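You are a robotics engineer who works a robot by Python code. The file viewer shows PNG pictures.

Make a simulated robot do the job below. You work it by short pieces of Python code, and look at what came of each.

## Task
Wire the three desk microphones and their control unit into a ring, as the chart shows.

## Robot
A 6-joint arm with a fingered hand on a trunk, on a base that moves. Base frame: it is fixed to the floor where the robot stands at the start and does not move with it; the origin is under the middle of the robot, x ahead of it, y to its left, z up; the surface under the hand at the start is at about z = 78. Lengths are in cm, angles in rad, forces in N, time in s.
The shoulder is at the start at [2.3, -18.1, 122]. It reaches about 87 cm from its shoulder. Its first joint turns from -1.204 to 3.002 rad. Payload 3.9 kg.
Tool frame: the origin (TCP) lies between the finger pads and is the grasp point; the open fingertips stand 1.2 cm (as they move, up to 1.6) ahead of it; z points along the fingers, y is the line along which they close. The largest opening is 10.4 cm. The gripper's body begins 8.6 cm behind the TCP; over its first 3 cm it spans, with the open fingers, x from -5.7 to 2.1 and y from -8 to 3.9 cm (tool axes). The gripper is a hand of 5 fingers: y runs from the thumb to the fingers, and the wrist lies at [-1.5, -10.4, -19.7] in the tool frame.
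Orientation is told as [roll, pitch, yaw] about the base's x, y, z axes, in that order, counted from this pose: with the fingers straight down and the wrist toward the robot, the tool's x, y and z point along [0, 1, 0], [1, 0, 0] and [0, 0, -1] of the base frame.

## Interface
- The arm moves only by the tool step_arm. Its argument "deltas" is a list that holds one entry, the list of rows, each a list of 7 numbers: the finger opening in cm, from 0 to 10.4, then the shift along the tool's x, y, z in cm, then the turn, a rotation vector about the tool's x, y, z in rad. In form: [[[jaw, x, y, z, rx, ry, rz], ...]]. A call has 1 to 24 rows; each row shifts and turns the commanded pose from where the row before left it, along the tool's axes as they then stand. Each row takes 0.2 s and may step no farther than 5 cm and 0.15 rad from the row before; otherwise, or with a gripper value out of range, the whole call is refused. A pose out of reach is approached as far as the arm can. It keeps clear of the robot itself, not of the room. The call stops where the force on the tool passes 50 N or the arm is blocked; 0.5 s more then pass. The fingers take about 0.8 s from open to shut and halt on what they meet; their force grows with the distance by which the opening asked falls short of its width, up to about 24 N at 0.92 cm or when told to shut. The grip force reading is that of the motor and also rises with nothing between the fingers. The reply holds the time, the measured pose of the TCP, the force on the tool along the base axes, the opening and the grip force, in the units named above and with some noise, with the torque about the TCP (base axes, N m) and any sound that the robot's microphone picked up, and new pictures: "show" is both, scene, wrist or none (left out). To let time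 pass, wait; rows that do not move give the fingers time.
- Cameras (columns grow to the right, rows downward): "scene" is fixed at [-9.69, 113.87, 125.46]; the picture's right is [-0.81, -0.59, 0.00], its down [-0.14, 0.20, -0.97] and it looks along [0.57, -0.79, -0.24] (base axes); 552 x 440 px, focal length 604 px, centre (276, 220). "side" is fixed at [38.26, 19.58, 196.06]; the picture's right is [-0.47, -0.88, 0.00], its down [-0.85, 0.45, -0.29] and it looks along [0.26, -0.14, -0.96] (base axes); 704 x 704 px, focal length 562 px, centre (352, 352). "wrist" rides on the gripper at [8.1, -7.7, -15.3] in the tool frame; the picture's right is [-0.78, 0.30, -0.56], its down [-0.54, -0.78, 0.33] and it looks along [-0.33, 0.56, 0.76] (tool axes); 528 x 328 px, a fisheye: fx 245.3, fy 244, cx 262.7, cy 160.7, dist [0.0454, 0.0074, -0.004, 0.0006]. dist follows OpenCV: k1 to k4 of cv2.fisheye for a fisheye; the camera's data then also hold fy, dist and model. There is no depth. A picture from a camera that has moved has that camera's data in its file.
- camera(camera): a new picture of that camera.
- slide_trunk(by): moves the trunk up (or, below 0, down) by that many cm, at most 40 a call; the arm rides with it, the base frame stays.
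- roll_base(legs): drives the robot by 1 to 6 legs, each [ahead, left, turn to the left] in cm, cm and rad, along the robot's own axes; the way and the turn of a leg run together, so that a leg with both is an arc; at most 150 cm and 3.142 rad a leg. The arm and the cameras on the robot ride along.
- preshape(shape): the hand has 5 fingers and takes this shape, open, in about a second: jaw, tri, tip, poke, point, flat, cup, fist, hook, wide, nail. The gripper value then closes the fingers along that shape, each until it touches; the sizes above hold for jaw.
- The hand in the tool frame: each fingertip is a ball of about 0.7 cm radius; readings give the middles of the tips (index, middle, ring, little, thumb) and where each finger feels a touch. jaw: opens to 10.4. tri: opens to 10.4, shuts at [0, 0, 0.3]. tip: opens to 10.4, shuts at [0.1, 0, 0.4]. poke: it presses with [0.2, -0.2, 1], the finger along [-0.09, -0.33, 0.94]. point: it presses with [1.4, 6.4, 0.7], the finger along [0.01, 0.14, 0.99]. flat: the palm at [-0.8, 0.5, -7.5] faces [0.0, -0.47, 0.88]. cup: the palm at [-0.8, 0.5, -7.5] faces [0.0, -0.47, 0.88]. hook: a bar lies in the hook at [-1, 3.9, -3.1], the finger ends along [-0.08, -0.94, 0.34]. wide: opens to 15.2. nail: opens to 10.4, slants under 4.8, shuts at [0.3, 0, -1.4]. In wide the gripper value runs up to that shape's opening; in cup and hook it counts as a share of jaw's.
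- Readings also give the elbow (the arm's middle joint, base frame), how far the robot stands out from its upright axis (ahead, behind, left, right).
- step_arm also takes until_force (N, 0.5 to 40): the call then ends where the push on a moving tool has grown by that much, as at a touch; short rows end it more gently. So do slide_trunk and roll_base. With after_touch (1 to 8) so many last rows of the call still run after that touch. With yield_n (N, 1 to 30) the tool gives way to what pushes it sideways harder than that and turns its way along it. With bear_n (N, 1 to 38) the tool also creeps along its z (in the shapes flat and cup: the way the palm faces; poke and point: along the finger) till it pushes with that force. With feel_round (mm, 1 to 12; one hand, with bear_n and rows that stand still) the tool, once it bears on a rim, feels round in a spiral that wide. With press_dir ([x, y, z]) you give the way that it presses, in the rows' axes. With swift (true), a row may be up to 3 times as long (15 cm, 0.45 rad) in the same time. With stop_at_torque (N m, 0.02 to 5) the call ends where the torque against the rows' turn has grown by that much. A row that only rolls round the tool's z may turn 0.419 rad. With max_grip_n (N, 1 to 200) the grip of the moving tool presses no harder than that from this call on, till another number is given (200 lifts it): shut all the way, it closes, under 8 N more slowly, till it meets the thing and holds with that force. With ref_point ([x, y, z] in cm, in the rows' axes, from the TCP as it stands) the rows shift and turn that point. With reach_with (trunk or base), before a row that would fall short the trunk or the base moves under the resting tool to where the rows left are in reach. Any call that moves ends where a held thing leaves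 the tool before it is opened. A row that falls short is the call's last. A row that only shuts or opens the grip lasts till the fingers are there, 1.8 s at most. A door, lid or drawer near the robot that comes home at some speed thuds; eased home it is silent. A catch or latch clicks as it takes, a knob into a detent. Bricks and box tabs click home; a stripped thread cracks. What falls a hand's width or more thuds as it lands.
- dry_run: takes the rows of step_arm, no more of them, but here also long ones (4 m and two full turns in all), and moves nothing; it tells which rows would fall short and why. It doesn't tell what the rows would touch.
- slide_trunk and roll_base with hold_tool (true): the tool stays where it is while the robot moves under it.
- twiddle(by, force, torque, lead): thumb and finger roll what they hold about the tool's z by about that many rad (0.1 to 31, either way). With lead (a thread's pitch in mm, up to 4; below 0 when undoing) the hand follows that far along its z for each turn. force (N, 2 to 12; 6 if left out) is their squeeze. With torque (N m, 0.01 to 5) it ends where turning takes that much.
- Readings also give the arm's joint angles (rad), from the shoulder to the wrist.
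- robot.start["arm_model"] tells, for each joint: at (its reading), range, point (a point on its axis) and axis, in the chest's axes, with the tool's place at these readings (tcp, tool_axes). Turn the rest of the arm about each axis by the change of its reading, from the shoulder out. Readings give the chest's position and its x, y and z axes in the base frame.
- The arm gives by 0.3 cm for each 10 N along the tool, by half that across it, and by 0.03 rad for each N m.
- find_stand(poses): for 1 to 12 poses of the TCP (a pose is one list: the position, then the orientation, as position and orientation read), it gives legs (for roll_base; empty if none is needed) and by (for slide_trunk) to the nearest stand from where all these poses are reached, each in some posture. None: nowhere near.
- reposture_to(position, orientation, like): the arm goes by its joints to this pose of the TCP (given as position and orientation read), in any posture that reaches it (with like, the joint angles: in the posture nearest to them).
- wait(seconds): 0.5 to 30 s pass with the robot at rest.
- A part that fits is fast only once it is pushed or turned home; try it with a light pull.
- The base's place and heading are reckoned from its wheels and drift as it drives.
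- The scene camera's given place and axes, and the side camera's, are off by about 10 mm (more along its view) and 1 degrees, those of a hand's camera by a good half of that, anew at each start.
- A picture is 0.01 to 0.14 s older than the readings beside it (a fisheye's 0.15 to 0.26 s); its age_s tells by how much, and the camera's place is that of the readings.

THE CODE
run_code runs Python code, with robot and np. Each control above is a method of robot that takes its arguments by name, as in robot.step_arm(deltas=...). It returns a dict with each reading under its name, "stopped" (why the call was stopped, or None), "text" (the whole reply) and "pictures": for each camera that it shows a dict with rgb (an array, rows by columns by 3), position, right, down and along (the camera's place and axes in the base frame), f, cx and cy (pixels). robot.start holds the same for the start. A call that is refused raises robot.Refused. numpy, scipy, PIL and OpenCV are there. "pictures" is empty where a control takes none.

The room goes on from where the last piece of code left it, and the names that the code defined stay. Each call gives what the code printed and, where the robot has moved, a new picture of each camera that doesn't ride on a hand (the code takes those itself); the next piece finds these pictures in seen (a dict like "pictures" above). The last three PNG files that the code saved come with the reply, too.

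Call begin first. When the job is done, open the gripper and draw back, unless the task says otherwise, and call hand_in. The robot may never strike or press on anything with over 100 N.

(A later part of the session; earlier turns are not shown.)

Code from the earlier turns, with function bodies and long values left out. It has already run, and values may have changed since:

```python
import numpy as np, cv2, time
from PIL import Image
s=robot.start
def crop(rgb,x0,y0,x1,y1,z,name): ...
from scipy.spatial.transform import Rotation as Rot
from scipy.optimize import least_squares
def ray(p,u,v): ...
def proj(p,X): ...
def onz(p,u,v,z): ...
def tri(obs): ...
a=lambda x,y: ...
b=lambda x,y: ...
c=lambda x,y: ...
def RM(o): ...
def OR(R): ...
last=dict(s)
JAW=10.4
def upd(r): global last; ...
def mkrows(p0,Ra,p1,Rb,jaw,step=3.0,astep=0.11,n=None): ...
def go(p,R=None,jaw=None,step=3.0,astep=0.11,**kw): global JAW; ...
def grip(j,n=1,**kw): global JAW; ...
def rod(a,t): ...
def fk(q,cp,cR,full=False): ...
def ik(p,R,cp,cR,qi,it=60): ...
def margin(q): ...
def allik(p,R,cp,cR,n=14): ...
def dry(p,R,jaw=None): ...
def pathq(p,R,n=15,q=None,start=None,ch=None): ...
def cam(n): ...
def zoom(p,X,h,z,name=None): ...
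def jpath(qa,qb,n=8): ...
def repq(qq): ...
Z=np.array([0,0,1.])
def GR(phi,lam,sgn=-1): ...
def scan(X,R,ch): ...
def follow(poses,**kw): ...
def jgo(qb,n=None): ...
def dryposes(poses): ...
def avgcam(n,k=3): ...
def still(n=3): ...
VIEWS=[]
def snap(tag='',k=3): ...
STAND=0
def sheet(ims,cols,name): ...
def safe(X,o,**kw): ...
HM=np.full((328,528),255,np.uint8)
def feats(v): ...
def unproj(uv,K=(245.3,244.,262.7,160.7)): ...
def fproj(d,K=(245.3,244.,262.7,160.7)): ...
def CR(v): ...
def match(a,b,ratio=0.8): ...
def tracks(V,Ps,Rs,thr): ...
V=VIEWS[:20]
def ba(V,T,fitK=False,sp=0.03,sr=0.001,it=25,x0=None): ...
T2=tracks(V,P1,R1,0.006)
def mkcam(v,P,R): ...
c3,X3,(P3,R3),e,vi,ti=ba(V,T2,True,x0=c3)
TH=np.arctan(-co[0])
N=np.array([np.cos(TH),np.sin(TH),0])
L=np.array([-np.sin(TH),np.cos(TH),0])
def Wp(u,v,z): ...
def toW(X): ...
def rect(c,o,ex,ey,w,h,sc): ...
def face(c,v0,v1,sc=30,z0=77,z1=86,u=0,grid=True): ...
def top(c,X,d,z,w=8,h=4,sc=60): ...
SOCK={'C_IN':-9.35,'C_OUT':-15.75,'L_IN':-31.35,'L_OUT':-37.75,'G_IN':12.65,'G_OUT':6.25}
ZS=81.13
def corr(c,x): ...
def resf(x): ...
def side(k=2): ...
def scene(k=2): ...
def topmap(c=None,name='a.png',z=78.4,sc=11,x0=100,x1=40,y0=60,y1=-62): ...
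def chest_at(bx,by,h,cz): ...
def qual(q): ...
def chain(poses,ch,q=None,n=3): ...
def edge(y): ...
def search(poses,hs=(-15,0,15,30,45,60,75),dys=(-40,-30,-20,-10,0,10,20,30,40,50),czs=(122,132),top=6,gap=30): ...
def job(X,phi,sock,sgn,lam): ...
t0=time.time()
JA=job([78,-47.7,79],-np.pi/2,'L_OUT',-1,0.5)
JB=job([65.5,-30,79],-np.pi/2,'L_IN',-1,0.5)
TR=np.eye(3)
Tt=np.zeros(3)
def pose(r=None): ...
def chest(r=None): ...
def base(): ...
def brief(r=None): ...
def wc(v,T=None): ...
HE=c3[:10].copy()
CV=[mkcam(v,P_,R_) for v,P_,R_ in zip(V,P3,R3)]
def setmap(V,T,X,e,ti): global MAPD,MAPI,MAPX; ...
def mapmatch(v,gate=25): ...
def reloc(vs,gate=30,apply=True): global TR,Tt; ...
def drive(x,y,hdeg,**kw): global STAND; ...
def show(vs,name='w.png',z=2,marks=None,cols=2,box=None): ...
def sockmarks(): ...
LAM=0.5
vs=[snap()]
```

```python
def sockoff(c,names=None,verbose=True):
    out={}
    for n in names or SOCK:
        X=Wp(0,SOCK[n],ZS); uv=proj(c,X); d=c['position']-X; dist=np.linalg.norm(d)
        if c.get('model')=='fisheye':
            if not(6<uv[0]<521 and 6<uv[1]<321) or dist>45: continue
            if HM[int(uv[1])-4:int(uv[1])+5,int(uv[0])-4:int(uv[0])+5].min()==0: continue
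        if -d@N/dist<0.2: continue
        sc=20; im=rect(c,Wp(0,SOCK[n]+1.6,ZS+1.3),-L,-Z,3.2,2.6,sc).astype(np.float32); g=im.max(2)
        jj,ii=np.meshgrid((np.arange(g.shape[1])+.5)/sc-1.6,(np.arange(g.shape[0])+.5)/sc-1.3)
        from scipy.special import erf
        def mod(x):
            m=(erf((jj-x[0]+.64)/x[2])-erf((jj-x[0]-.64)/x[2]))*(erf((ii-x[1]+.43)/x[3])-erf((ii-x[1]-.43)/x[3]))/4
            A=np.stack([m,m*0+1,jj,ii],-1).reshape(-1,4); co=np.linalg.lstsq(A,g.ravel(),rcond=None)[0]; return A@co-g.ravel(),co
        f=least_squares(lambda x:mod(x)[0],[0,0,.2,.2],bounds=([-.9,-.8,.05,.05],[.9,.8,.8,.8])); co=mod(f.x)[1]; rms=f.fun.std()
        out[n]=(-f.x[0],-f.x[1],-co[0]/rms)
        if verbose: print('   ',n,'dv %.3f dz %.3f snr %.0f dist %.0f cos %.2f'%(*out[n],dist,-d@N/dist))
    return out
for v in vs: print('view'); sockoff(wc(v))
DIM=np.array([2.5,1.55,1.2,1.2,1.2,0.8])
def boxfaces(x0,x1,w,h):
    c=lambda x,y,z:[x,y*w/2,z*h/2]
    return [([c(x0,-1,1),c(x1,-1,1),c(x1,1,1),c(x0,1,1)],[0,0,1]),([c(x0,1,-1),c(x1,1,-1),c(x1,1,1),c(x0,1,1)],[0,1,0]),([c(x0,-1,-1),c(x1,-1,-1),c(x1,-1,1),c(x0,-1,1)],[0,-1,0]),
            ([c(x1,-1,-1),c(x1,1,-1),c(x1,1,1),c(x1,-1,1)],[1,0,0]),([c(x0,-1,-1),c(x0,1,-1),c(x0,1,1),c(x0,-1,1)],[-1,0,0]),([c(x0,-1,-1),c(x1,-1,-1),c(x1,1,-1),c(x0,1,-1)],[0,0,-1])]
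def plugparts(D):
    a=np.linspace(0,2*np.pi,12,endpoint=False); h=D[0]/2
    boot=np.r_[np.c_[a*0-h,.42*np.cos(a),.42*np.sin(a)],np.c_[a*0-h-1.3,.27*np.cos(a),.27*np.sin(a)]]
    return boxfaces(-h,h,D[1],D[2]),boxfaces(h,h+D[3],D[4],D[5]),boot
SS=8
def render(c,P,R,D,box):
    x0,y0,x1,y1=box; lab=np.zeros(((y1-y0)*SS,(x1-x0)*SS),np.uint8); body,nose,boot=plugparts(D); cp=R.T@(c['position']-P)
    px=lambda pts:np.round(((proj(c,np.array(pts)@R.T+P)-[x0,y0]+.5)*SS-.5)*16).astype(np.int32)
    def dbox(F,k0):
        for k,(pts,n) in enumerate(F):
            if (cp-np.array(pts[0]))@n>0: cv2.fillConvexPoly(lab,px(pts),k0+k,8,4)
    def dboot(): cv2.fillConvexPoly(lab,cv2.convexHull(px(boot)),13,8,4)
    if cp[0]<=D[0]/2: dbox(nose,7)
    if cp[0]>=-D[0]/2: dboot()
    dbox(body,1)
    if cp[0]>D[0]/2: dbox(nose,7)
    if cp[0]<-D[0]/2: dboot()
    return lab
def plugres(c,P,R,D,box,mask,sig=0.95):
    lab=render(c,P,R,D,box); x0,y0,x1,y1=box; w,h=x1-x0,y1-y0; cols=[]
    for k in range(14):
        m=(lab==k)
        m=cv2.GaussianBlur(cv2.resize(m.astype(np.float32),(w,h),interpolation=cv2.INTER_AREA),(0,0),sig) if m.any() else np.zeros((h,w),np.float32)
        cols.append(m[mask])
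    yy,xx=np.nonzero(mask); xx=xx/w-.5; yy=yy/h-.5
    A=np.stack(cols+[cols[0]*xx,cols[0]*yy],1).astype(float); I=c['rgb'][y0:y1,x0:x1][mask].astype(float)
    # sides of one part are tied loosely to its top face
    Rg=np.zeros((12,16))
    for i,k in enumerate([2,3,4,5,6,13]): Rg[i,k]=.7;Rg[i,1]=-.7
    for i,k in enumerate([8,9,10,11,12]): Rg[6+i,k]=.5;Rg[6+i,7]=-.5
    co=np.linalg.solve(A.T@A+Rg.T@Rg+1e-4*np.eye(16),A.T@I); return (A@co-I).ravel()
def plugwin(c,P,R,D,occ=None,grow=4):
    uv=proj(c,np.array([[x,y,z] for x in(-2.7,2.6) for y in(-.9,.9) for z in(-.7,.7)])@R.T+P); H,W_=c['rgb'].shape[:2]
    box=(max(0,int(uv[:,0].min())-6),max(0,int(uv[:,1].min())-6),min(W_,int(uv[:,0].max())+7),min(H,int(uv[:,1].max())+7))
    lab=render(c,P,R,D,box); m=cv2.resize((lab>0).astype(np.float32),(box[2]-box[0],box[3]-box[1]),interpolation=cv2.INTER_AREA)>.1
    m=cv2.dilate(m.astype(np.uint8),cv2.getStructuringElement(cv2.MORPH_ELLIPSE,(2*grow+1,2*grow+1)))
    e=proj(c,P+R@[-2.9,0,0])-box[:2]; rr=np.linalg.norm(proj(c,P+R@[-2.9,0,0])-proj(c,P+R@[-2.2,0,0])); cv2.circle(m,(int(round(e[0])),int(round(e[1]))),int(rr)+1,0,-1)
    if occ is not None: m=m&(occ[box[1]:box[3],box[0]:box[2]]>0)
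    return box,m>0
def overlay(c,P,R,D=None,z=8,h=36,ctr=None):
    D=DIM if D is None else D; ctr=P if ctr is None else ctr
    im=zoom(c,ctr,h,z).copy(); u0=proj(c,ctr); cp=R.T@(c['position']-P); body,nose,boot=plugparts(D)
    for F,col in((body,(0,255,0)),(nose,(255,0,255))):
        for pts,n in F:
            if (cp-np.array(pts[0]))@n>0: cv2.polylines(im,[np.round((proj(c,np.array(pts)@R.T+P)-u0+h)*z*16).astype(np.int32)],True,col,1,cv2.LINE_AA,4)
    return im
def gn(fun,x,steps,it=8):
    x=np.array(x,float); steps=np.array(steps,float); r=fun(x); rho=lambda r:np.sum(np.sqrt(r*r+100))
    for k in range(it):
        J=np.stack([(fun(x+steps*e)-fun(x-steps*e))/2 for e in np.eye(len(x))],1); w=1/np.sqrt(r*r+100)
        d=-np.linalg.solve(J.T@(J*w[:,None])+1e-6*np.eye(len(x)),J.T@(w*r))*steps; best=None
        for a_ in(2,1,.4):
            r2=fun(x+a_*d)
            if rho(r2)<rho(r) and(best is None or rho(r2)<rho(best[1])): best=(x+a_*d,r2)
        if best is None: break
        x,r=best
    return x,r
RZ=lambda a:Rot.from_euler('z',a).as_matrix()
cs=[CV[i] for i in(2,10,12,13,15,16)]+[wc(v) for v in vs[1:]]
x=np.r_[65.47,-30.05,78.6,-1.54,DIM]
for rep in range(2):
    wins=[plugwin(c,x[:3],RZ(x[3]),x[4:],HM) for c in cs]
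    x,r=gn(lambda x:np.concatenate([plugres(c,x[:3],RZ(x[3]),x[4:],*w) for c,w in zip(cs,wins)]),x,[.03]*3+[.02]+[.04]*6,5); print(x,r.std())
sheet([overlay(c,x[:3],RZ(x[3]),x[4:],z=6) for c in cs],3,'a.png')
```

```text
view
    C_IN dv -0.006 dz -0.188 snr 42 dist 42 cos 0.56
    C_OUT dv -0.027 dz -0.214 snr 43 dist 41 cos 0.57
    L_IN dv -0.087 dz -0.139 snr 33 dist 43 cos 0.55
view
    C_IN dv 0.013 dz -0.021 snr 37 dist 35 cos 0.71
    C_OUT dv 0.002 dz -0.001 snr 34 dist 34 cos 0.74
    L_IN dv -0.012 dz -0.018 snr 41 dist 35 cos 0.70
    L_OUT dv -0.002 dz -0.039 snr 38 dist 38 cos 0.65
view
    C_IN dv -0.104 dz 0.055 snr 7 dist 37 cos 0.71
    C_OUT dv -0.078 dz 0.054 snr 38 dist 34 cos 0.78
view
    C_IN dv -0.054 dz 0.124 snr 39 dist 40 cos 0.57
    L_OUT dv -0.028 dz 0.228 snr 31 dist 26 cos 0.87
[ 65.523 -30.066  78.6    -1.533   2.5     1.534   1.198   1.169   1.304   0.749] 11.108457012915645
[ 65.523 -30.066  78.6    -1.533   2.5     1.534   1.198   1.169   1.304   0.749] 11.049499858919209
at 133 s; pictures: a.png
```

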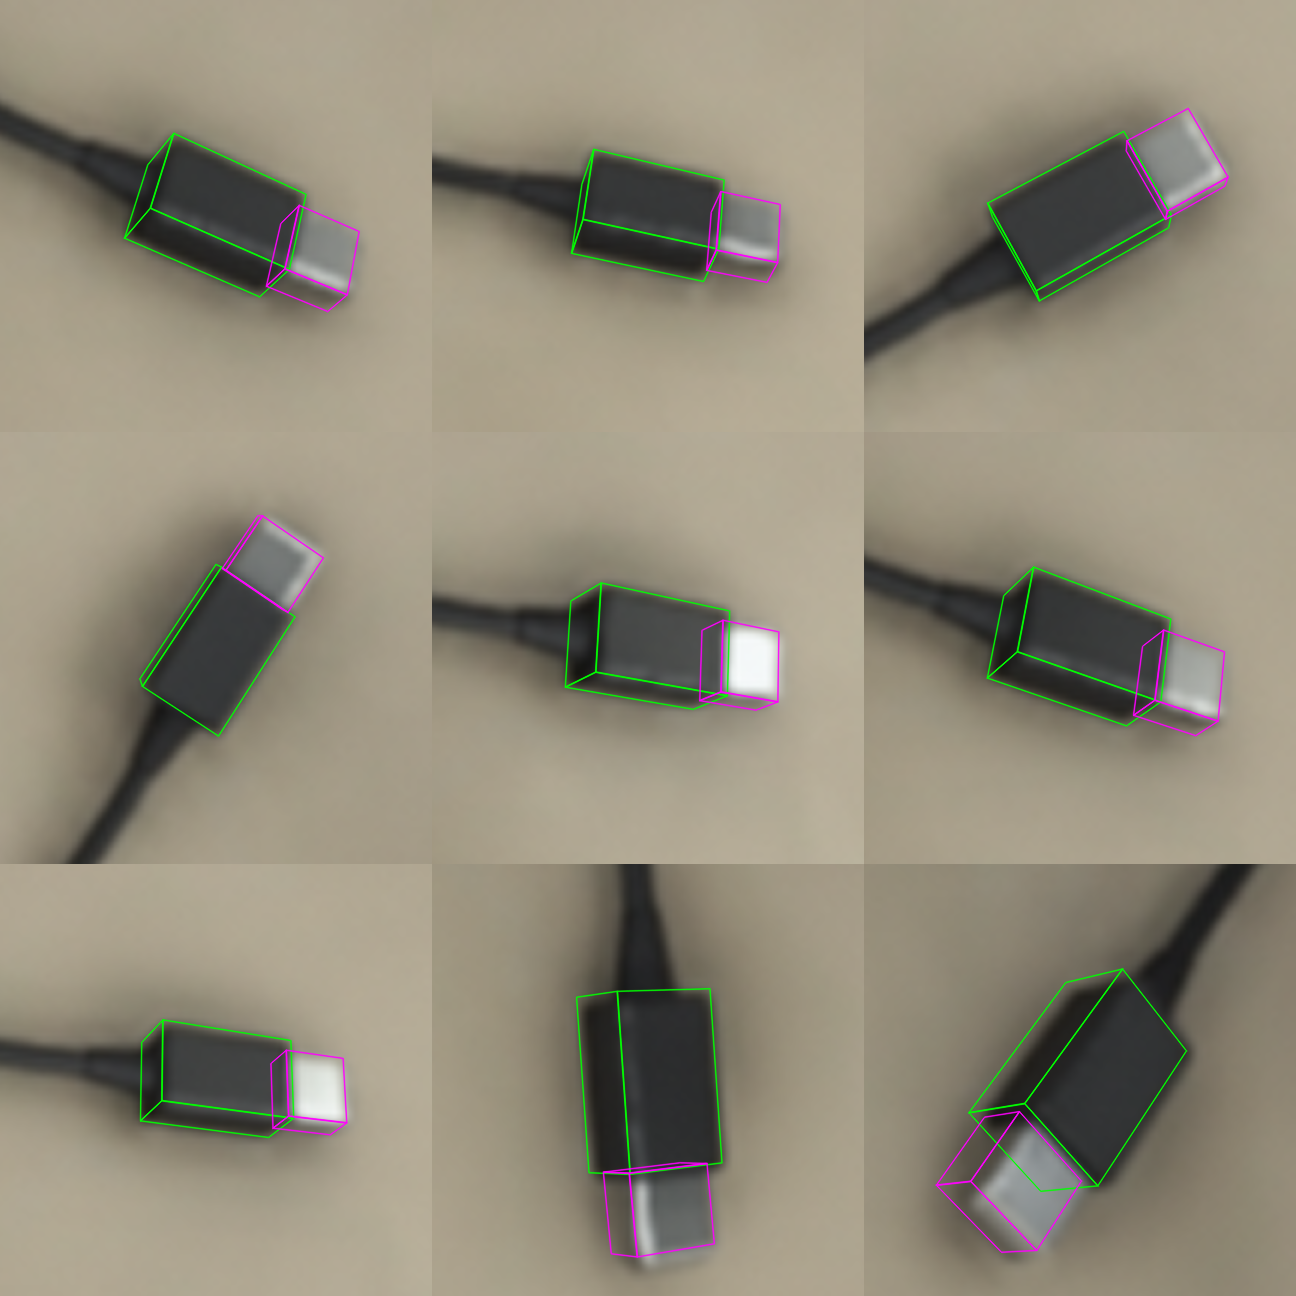

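```python
DIM=np.array([2.5,1.53,1.2,1.2,1.2,0.78]); GP=np.array([0.03,0,0.35]); ZP=78.6
def fine(p,R,tol=0.04,n=3,**kw):
    for i in range(n):
        p0,Ra=pose()
        if np.linalg.norm(p0-p)<tol and np.linalg.norm(Rot.from_matrix(Ra.T@R).as_rotvec())<0.005: break
        r=go(p,R,**kw)
        if r['stopped']: break
def gpos(): p,R=pose(); return p+R@GP
def gto(G,R,**kw): return safe(np.array(G)-R@GP,R,**kw)
def fitplug(cs,X,phi,occ=HM,z=ZP,freez=False):
    x=np.array([X[0],X[1],phi,z]); k=4 if freez else 3
    mk=lambda y:(np.array([y[0],y[1],y[3] if freez else z]),RZ(y[2]))
    for rep,gr in enumerate((7,4,4)):
        wins=[plugwin(c,*mk(x),DIM,occ,gr) for c in cs]
        y,r=gn(lambda y:np.concatenate([plugres(c,*mk(y),DIM,*w) for c,w in zip(cs,wins)]),x[:k],np.array([.03,.03,.02,.03][:k])*(3 if rep==0 else 1),6); x[:k]=y
    print('plug',x.round(3),'rms %.1f'%r.std()); return mk(x)[0],x[2]
def tips(c,im,ctr,z,h):
    p,R=pose(); u0=proj(c,ctr)
    for t in(last['fingertips'][0],last['fingertips'][4]):
        X=p+R@t; uv=(proj(c,X)-u0+h)*z; rad=245*0.7/np.linalg.norm(X-c['position'])*z
        cv2.circle(im,(int(uv[0]),int(uv[1])),int(rad),(0,255,255),1,cv2.LINE_AA)
    return im
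def look(P,R,v=None,z=8,h=50,ctr=None):
    v=v or VIEWS[-1]; c=wc(v); ctr=(gpos()+P)/2 if ctr is None else ctr
    return tips(c,overlay(c,P,R,z=z,h=h,ctr=ctr),ctr,z,h)
PX,PH=np.array([65.52,-30.07,ZP]),-1.533; SG=-1
def nv(phi): return np.array([np.cos(phi),np.sin(phi),0])
BACK=0.15
safe(Wp(-11,-31,87),GR(-0.6,LAM)); grip(3.4)
gto(PX+[0,0,4],GR(PH,LAM,SG)); fine(PX+[0,0,4]-GR(PH,LAM,SG)@GP,GR(PH,LAM,SG)); v=snap(); brief(); sockoff(wc(v)); reloc([v],apply=False)
PX,PH=fitplug([wc(v)],PX,PH); Image.fromarray(look(PX,RZ(PH))).save('a.png'); show([v],marks=sockmarks())
```

```text
t 139.2 p [ 66.63 -30.36  84.14] W [-13.82 -29.74  84.14] o [-0.497 -0.002  0.306] F [-0.16, -0.02, -0.1] T [0.02, 0.01, 0.01] w 3.34 g 0.0 stop None q [-0.04  0.01  0.    1.74 -0.42 -1.02 -0.11]
    C_OUT dv -0.159 dz 0.064 snr 4 dist 28 cos 0.89
reloc n [148] near [21] med 0.04 d [-0.071  0.131 -0.038] [ 0.2  2.1 -1.4]
plug [ 65.623 -30.255  -1.537  78.6  ] rms 9.8
at 139 s; pictures: scene, side, a.png, w.png
```

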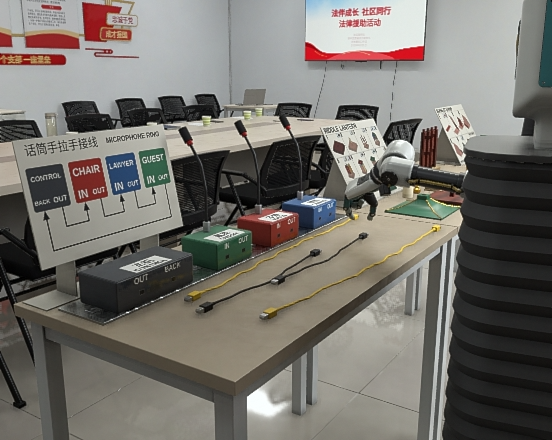

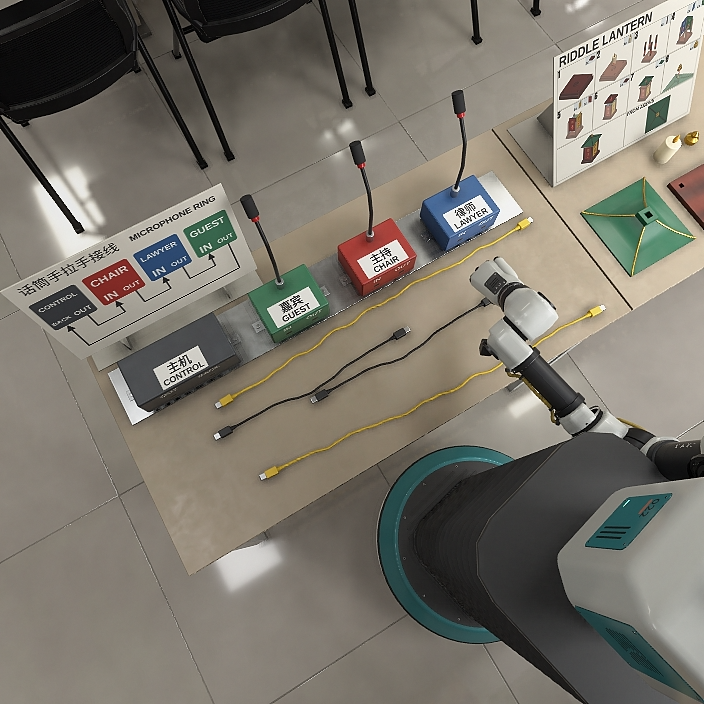

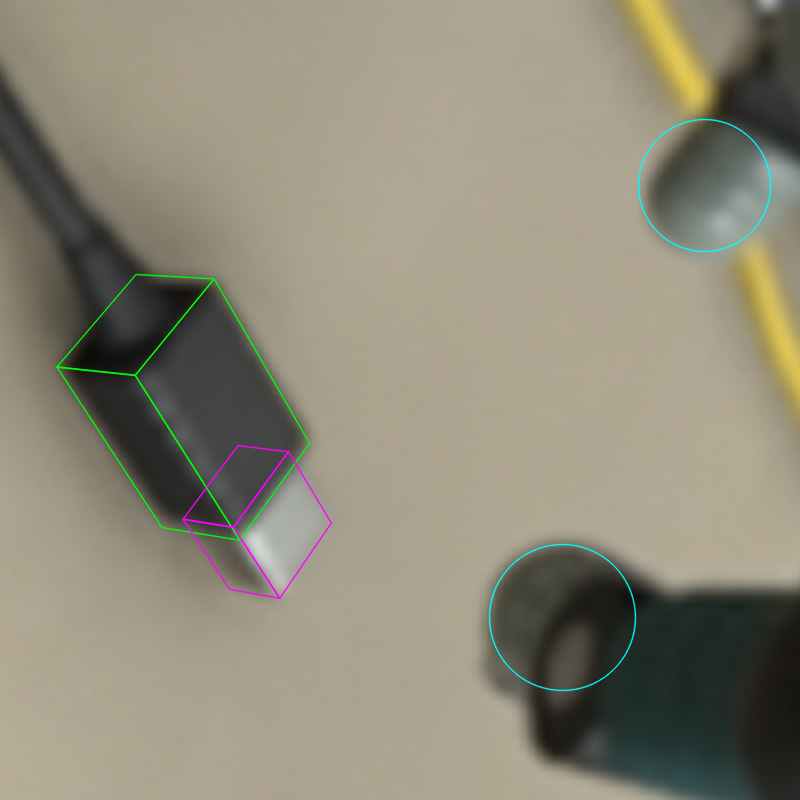

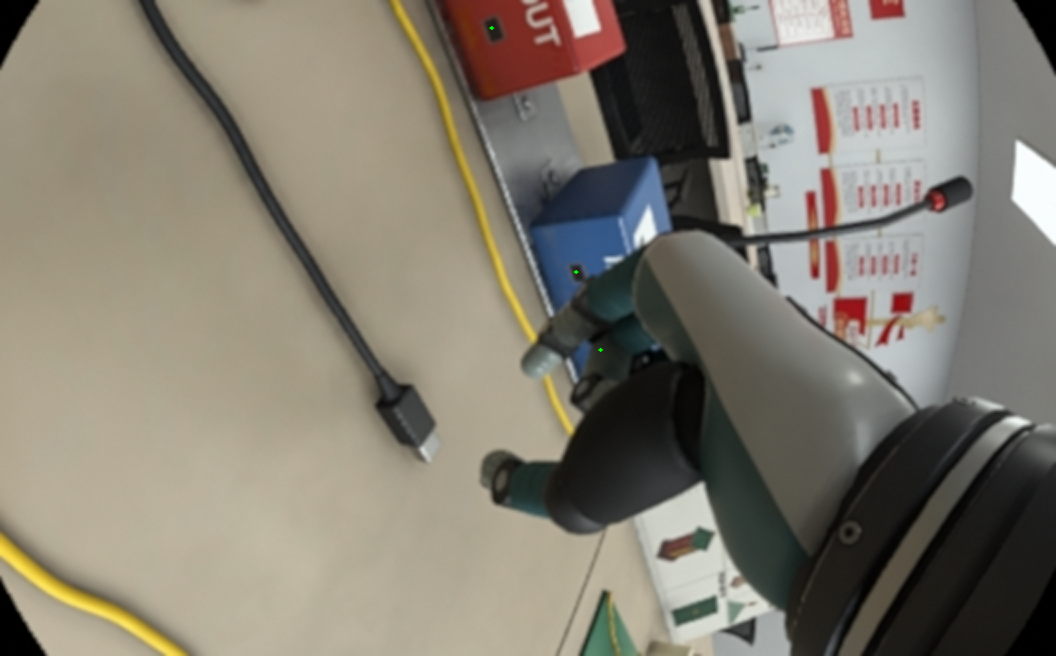

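```python
Rg=GR(PH,LAM,SG); print(OR(Rg)); print(dry(PX+[0,0,4]-Rg@GP,Rg)['text']); print(last['elbow'],base(),chest()[0])
print(dry(PX+[0,0,0.2]-Rg@GP,Rg)['text'])
```

```text
[-0.5    0.     0.033]
every row is in reach
fingertips at the last pose, as now bent (base frame): [[68.3, -30.1, 82.5], [65.3, -28.5, 87.4], [65.1, -29.5, 88.9], [65.0, -30.3, 90.1], [63.3, -30.2, 82.6]]
[23.72, -27.92, 98.91] [ 16.064 -11.081   0.26 ] [ 13.507 -11.805 131.969]
would fall short: row 1, 2, 3, 4, 5, 6, 7, 8, 9, 10, 11, 12 (row 1: the arm would meet the robot's body; short by 0.4 cm and 0.017 rad; another posture of the arm reaches the last pose; with reach_with the robot looks for a place from which the rows are in reach)
fingertips at the last pose, as now bent (base frame): [[68.3, -30.1, 78.7], [65.3, -28.5, 83.6], [65.0, -29.6, 85.1], [65.0, -30.3, 86.3], [63.3, -30.2, 78.8]]
at 139 s; pictures: scene, side
```

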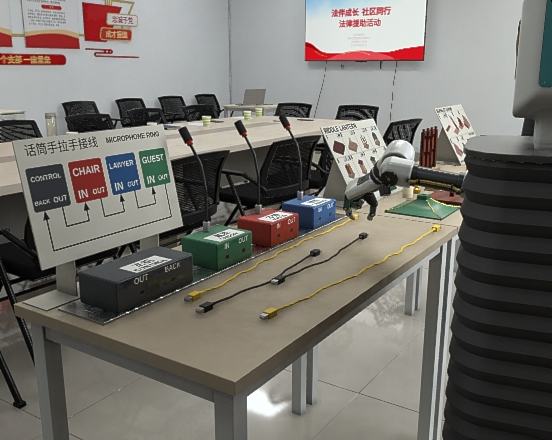

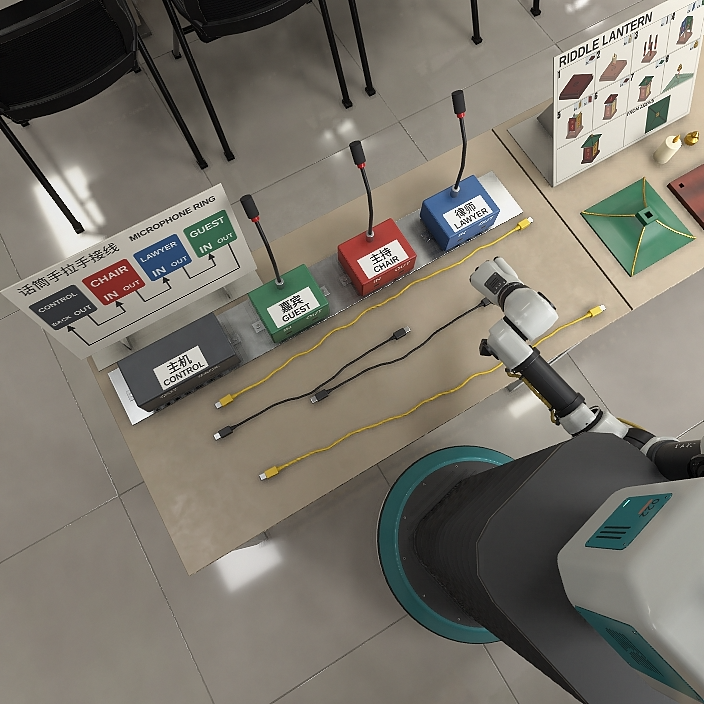

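```python
def qual(q): return min(margin(q),1.25-q[1],q[3]-0.45,-q[5]-0.1,2*(q[1]+0.02+0.25*min(max(q[0],0),0.5)))
def go(p,R=None,jaw=None,step=3.0,astep=0.11,**kw):
    global JAW
    if jaw is not None: JAW=jaw
    p0,Ra=pose(); p=np.array(p,float)
    if R is None: R=Ra
    elif np.shape(R)==(3,): R=RM(R)
    rows=mkrows(p0,Ra,p,R,JAW,step,astep)
    for i in range(0,len(rows),24):
        r=upd(robot.step_arm(deltas=[rows[i:i+24]],**kw))
        if r['stopped']: print('STOP',r['stopped']); break
    p1,R1=pose(); e=np.linalg.norm(p1-p); ea=np.linalg.norm(Rot.from_matrix(R1.T@R).as_rotvec())
    if not r['stopped'] and (e>0.6 or ea>0.03): print('SHORT',e.round(2),ea.round(3),[l for l in r['text'].split('\n') if 'short' in l]); r['stopped']='short'
    return r
print('B');_=search(JB,hs=(10,20,30,40,50,60),dys=(-15,-10,-5,0,5,10,15,20,25,30,35),czs=(122,132))
print('A');_=search(JA,hs=(10,20,30,40,50,60),dys=(-15,-10,-5,0,5,10,15,20,25,30,35),czs=(122,132))
```

```text
B
(0.35, 10, 16.1, -0.8, 122) [ 0.05  0.14  0.    1.82 -0.41 -1.25  0.06] [ 0.59  0.61  0.    1.16  1.24 -1.39 -1.85]
(0.34, 20, 16.4, -5.8, 132) [-0.11  0.15  0.    1.56 -0.56 -1.03  0.42] [ 0.34  0.65  0.    1.05  1.34 -1.12 -1.95]
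(0.34, 20, 16.1, -0.8, 132) [-0.16  0.29  0.    1.57 -0.44 -1.    0.45] [ 0.43  0.7   0.    0.84  1.43 -1.17 -2.12]
(0.25, 10, 15.9, 4.2, 122) [ 0.01  0.32  0.    1.81 -0.26 -1.22  0.13] [ 0.69  0.66  0.    0.94  1.28 -1.42 -2.  ]
(0.22, 30, 16.6, -10.8, 132) [-0.21  0.18  0.    1.64 -0.59 -1.14  0.59] [ 0.01  0.82  0.    1.32  1.48 -0.88 -1.73]
(0.19, 40, 17.1, -20.8, 132) [-0.19  0.08  0.    1.63 -0.71 -1.27  0.71] [-0.22  0.86  0.    1.56  1.3  -0.63 -1.35]
A
(0.59, 30, 17.4, -27.8, 132) [ 0.12  0.28  0.    1.25 -0.48 -1.04  0.55] [ 0.1   0.58  0.    1.45  1.09 -0.94 -1.5 ]
(0.58, 20, 17.2, -22.8, 132) [ 0.25  0.2   0.    1.11 -0.51 -0.92  0.4 ] [ 0.31  0.45  0.    1.26  1.07 -1.1  -1.72]
(0.57, 40, 17.9, -37.8, 132) [ 0.09  0.24  0.    1.3  -0.55 -1.19  0.69] [-0.01  0.55  0.    1.57  0.89 -0.84 -1.22]
(0.56, 10, 16.9, -17.8, 122) [ 0.4   0.16  0.    1.36 -0.39 -1.12  0.06] [ 0.51  0.42  0.    1.4   1.02 -1.39 -1.64]
(0.56, 20, 16.9, -17.8, 132) [ 0.23  0.3   0.    1.11 -0.41 -0.87  0.37] [ 0.31  0.55  0.    1.19  1.2  -1.1  -1.81]
(0.56, 50, 18.1, -42.8, 132) [ 0.01  0.32  0.    1.36 -0.48 -1.3   0.83] [-0.16  0.65  0.    1.65  0.8  -0.69 -0.95]
at 139 s; pictures: none, as the robot has not moved
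```

```python
safe([66,-38,92],[0,-0.4,-0.1]); drive(16.1,-2,18)
safe([66,-33,92],[0,-0.4,-0.3]); v=snap(); reloc([v]); sockoff(wc(v))
def hover(PX,PH,h,lam=None,sg=None,back=None):
    R=GR(PH,LAM if lam is None else lam,SG if sg is None else sg); G=PX-(BACK if back is None else back)*nv(PH)+[0,0,h]
    if not gto(G,R): return False
    fine(G-R@GP,R); return True
print(hover(PX,PH,4)); v=snap(); brief(); PX,PH=fitplug([wc(v)],PX,PH)
Image.fromarray(look(PX,RZ(PH))).save('a.png')
```

```text
base [16.265 -1.851  0.315]
t 143.0 p [ 67.34 -26.09  92.06] W [-12.91 -25.51  92.06] o [-0.007 -0.401 -0.043] F [-0.1, 1.3, 0.0] T [0.05, 0.01, -0.01] w 3.34 g 0.0 stop None q [-0.36  0.52  0.    2.01 -0.27 -0.78  0.89]
reloc n [294] near [130] med 0.07 d [ 0.17   0.079 -0.005] [ 1.7  0.1 -0.5]
    C_IN dv -0.002 dz -0.007 snr 43 dist 35 cos 0.70
    C_OUT dv -0.022 dz 0.021 snr 37 dist 33 cos 0.73
    L_IN dv -0.014 dz -0.004 snr 42 dist 35 cos 0.70
    L_OUT dv -0.031 dz 0.008 snr 35 dist 37 cos 0.65
True
t 148.6 p [ 65.3  -29.82  83.03] W [-15.12 -29.15  83.03] o [-0.505  0.002  0.034] F [0.29, -0.14, 0.52] T [0.0, 0.01, 0.04] w 3.34 g 0.1 stop None q [-0.13  0.26  0.    1.72 -0.42 -1.11  0.31]
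plug [ 65.765 -30.112  -1.523  78.6  ] rms 8.7
at 149 s; pictures: scene, side, a.png
```

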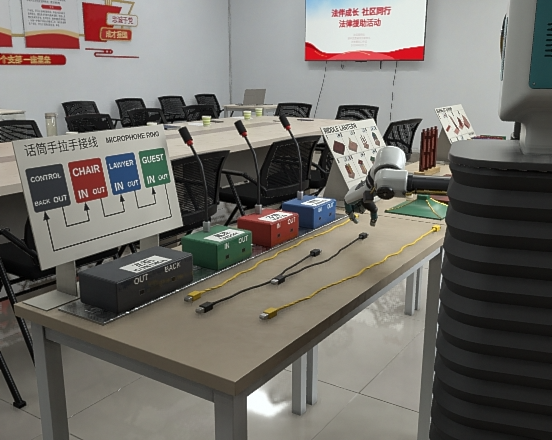

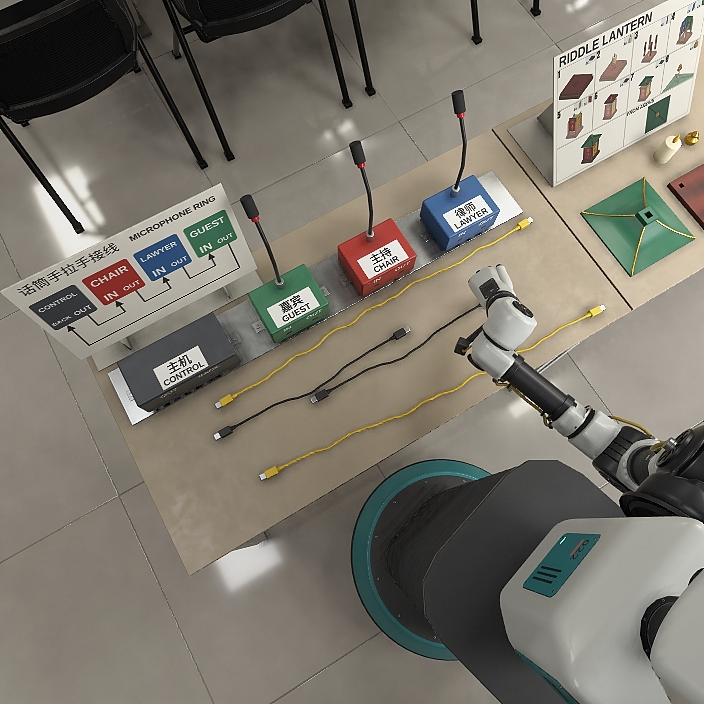

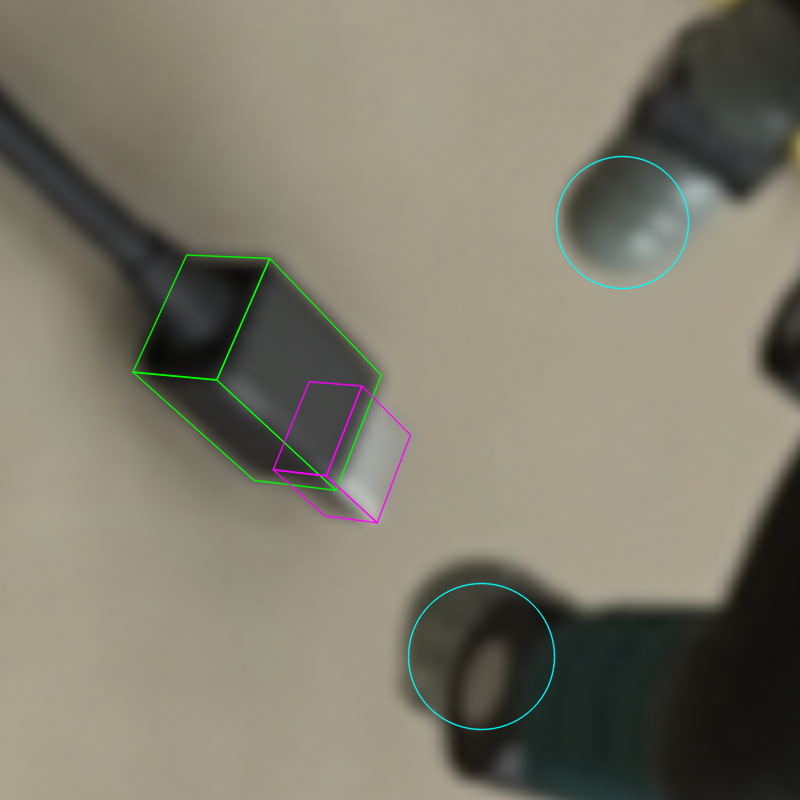

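```python
def rel(d,rv=(0,0,0),n=1,pad=0,**kw):
    p,R=pose(); row=[JAW]+[float(x) for x in R.T@np.array(d,float)/n]+[float(x) for x in R.T@np.array(rv,float)/n]
    r=upd(robot.step_arm(deltas=[[row]*n+[[JAW,0,0,0,0,0,0]]*pad],**kw))
    if r['stopped']: print('STOP',r['stopped'])
    return r
pr=pose()[0].copy(); cum=np.zeros(3)
for d in [[0,0,0],[.1,0,0],[.1,0,0],[.1,0,0],[.1,0,0],[-.1,0,0],[-.1,0,0],[-.1,0,0],[-.1,0,0],[0,0,.1],[0,0,.1],[0,0,.1],[0,0,-.1],[0,0,-.1],[0,0,-.1],[0,.3,0],[0,-.3,0],[0,0,0]]:
    t=last['clock']; rel(d); cum+=d; a_=pose()[0]-pr; upd(robot.wait(seconds=0.5)); print(cum,a_.round(2),(pose()[0]-pr).round(2),last['orientation'],round(last['clock']-t,1))
```

```text
[0. 0. 0.] [-0.    0.01  0.  ] [-0.    0.01  0.  ] [-0.506, 0.003, 0.033] 0.8
[0.1 0.  0. ] [ 0.2  -0.13 -0.16] [ 0.21 -0.13 -0.16] [-0.506, 0.003, 0.033] 1.0
[0.2 0.  0. ] [ 0.21 -0.14 -0.16] [ 0.21 -0.14 -0.16] [-0.506, 0.003, 0.033] 0.8
[0.3 0.  0. ] [ 0.51 -0.13 -0.07] [ 0.51 -0.12 -0.06] [-0.506, 0.003, 0.033] 1.2
[0.4 0.  0. ] [ 0.55 -0.19 -0.22] [ 0.56 -0.19 -0.2 ] [-0.506, 0.003, 0.033] 0.9
[0.3 0.  0. ] [ 0.56 -0.19 -0.2 ] [ 0.56 -0.2  -0.2 ] [-0.506, 0.003, 0.033] 0.8
[0.2 0.  0. ] [ 0.38 -0.16 -0.29] [ 0.38 -0.15 -0.3 ] [-0.506, 0.003, 0.033] 1.0
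[0.1 0.  0. ] [ 0.23 -0.08 -0.11] [ 0.21 -0.1  -0.12] [-0.506, 0.003, 0.033] 1.0
[0. 0. 0.] [ 0.2  -0.11 -0.14] [ 0.22  0.03 -0.19] [-0.506, 0.003, 0.033] 0.8
[0.  0.  0.1] [ 0.18 -0.16 -0.16] [ 0.17 -0.17 -0.15] [-0.506, 0.003, 0.033] 1.0
[0.  0.  0.2] [ 0.28 -0.12  0.11] [ 0.27 -0.13  0.1 ] [-0.506, 0.003, 0.033] 1.0
[0.  0.  0.3] [ 0.24 -0.22  0.06] [ 0.22 -0.23  0.06] [-0.506, 0.003, 0.033] 1.1
[0.  0.  0.2] [ 0.22 -0.16 -0.01] [ 0.26 -0.13 -0.02] [-0.506, 0.003, 0.033] 1.2
[0.  0.  0.1] [ 0.24 -0.13 -0.03] [ 0.21 -0.19  0.03] [-0.506, 0.003, 0.033] 0.8
[0. 0. 0.] [ 0.13 -0.12 -0.14] [ 0.13 -0.12 -0.14] [-0.506, 0.003, 0.033] 1.0
[0.  0.3 0. ] [ 0.32  0.24 -0.19] [ 0.3   0.23 -0.2 ] [-0.506, 0.003, 0.033] 1.2
[0. 0. 0.] [ 0.23 -0.04 -0.22] [ 0.26 -0.02 -0.19] [-0.506, 0.003, 0.033] 1.0
[0. 0. 0.] [ 0.25 -0.02 -0.2 ] [ 0.21 -0.03 -0.23] [-0.506, 0.003, 0.033] 1.0
at 166 s; pictures: scene, side
```

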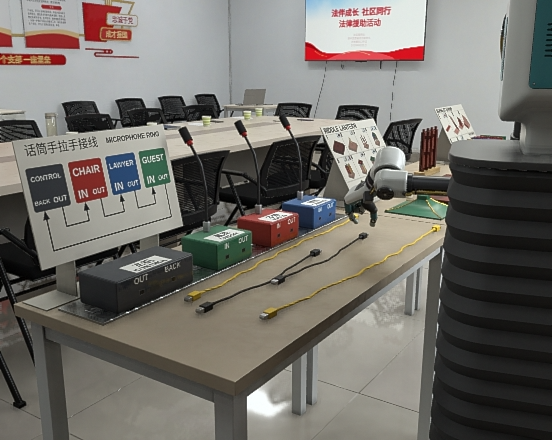

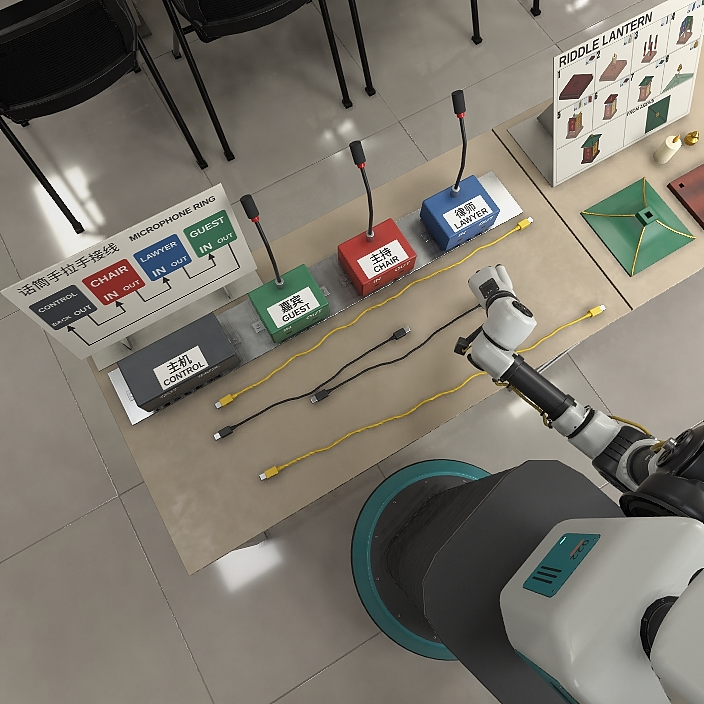

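```python
def fine(p,R,tol=0.09,n=4,gain=0.7,**kw):
    for i in range(n):
        p0,Ra=pose(); e=p-p0; er=Rot.from_matrix(R@Ra.T).as_rotvec()
        if np.linalg.norm(e)<tol and np.linalg.norm(er)<0.012: break
        r=rel(gain*e,er*gain if np.linalg.norm(er)>0.008 else (0,0,0),**kw)
        if r['stopped']: break
print(hover(PX,PH,1.6)); v=snap(); brief(); print(gpos()); ims=[look(PX,RZ(PH),z=7)]
r=rel([0,0,-1.9],n=10,until_force=2); brief(); print(gpos()); v=snap(); brief(); print(last['fingertips']); ims.append(look(PX,RZ(PH),z=7)); sheet(ims,2,'a.png')
```

```text
True
t 168.6 p [ 65.79 -29.82  80.59] W [-14.64 -29.17  80.59] o [-0.5   -0.002  0.05 ] F [-0.01, 0.23, 0.06] T [0.0, -0.03, -0.01] w 3.34 g 0.0 stop None q [-0.13  0.25  0.    1.64 -0.44 -1.02  0.34]
[ 65.793 -29.963  80.272]
STOP stopped in row 9: the force on the tool changed by as much as was asked; the commanded pose now lies on the row's line, as far along as the tool got
t 170.9 p [ 65.68 -29.88  79.35] W [-14.75 -29.22  79.35] o [-0.499 -0.002  0.048] F [0.4, -0.4, 0.8] T [-0.03, 0.03, 0.0] w 3.66 g 0.0 stop stopped in row 9: the force on the tool changed by as much as was asked; the commanded pose now lies on the row's line, as far along as the tool got q [-0.13  0.24  0.    1.59 -0.46 -0.98  0.36]
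    {'touch': [None, None, None, None, [0.32, -2.79, 1.21]], 'stopped in row 9': "the force on the tool changed by as much as was asked; the commanded pose now lies on the row's line, as far along as the tool got"}
[ 65.684 -30.022  79.032]
t 171.4 p [ 65.69 -29.81  79.33] W [-14.74 -29.15  79.33] o [-0.499 -0.002  0.05 ] F [-0.31, 0.02, 0.64] T [0.01, 0.01, -0.01] w 3.39 g 0.1 stop None q [-0.13  0.24  0.    1.59 -0.45 -0.99  0.35]
[[0.02, 2.5, 0.38], [-0.89, -0.34, -4.64], [-2.46, -0.75, -5.5], [-3.69, -0.8, -6.15], [0.01, -2.49, 0.32]]
at 171 s; pictures: scene, side, a.png
```

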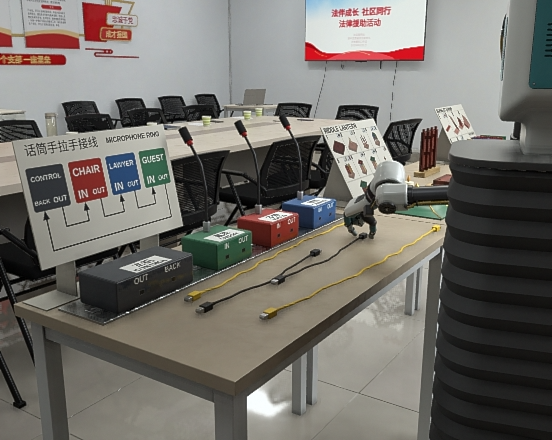

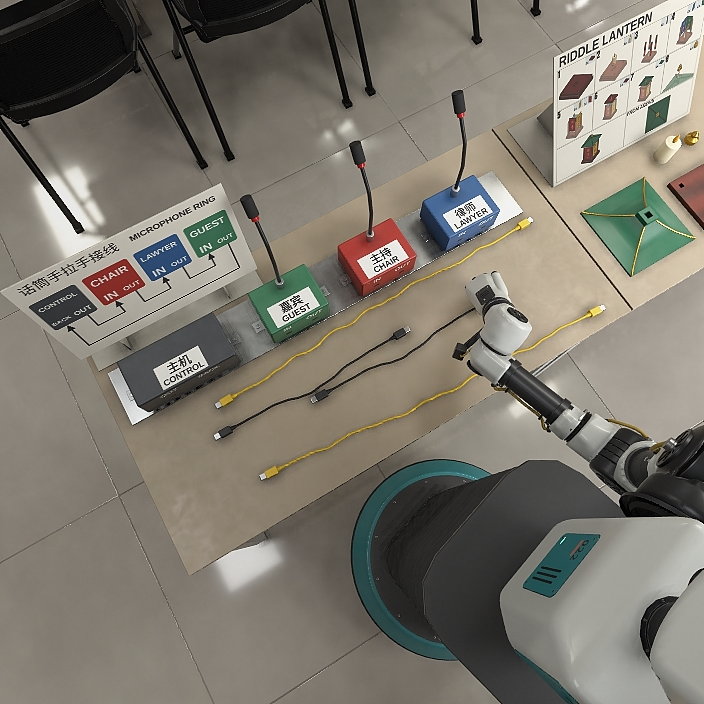

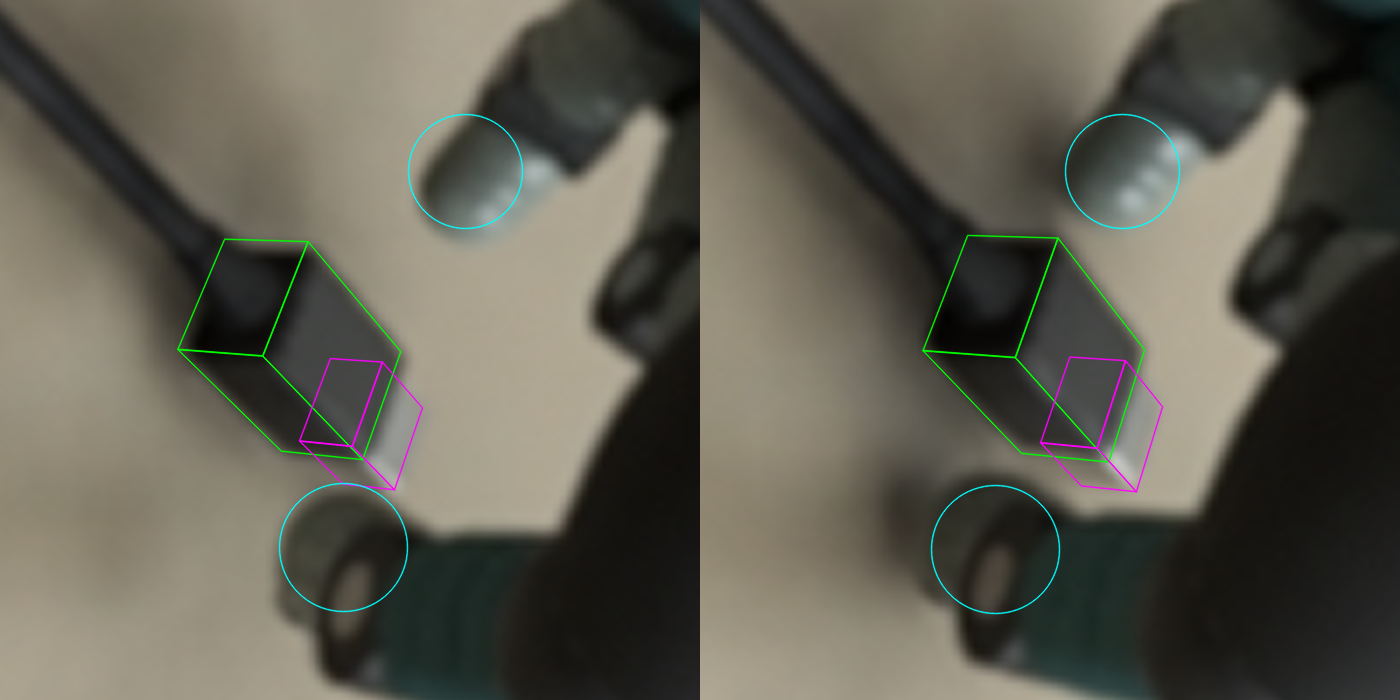

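```python
r=rel([0,0,-0.08]); brief()
r=grip(2.2,2); brief()
r=grip(0,2,max_grip_n=18); brief(); print(last['fingertips']); v=snap(); brief(); ims=[look(PX,RZ(PH),z=7)]
p,R=pose(); HP,HR=R.T@(PX-p),R.T@RZ(PH); print('in hand',HP,HR)
def plugnow(): p,R=pose(); return p+R@HP,R@HR
r=rel([0,0,2.5],n=4); v=snap(); brief(); print(last['fingertips']); ims.append(look(*plugnow(),z=7)); sheet(ims,2,'a.png')
sheet([overlay(scene(),*plugnow(),z=12,h=25),overlay(side(),*plugnow(),z=12,h=25)],2,'b.png')
```

```text
t 171.8 p [ 65.74 -29.78  79.3 ] W [-14.69 -29.12  79.3 ] o [-0.5   -0.004  0.05 ] F [-0.3, -0.6, 2.7] T [0.01, -0.03, 0.03] w 3.31 g 0.0 stop None q [-0.13  0.24  0.    1.59 -0.46 -0.98  0.36]
    {'touch': [[0.3, 2.58, 1.32], None, None, None, [0.44, -2.74, 1.2]]}
t 172.8 p [ 65.6  -29.74  79.02] W [-14.82 -29.07  79.02] o [-0.499 -0.002  0.048] F [-0.09, -0.2, 1.61] T [0.0, 0.0, 0.03] w 2.29 g 3.4 stop None q [-0.13  0.24  0.    1.58 -0.46 -0.98  0.36]
    {'touch': [[0.09, 0.78, 0.3], None, None, None, [-0.01, -0.93, 0.22]]}
t 173.7 p [ 65.63 -29.71  79.07] W [-14.79 -29.05  79.07] o [-0.499 -0.004  0.05 ] F [0.12, 0.45, 1.02] T [0.02, 0.03, -0.02] w 1.85 g 7.7 stop None q [-0.13  0.24  0.    1.58 -0.46 -0.98  0.36]
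    {'touch': [[0.13, 0.67, 0.29], None, None, None, [0.03, -1.05, 0.26]]}
[[0.09, 1.16, 0.37], [-0.78, -0.35, -5.8], [-2.56, -0.52, -6.41], [-3.66, -0.75, -7.03], [-0.01, -1.51, 0.22]]
t 174.2 p [ 65.79 -29.89  79.2 ] W [-14.64 -29.23  79.2 ] o [-0.5   -0.004  0.05 ] F [-0.41, 0.89, 2.01] T [-0.02, -0.02, -0.02] w 1.52 g 10.5 stop None q [-0.12  0.24  0.    1.59 -0.46 -0.98  0.36]
    {'touch': [[0.08, 0.82, 0.34], None, None, None, [0.09, -0.9, 0.2]]}
in hand [ 0.096 -0.035  0.635] [[-0.878 -0.001 -0.479]
 [-0.003  1.     0.004]
 [ 0.479  0.005 -0.878]]
t 176.0 p [ 65.6  -29.86  81.68] W [-14.82 -29.2   81.68] o [-0.5   -0.002  0.05 ] F [0.17, 0.51, -0.33] T [0.03, -0.01, 0.0] w 1.65 g 8.2 stop None q [-0.14  0.26  0.    1.68 -0.42 -1.06  0.32]
    {'touch': [[0.16, 0.73, 0.29], None, None, None, [0.02, -0.86, 0.22]]}
[[0.09, 1.16, 0.37], [-0.78, -0.31, -5.87], [-2.42, -0.46, -6.42], [-3.6, -0.55, -7.13], [0.07, -1.41, 0.21]]
at 176 s; pictures: scene, side, a.png, b.png
```

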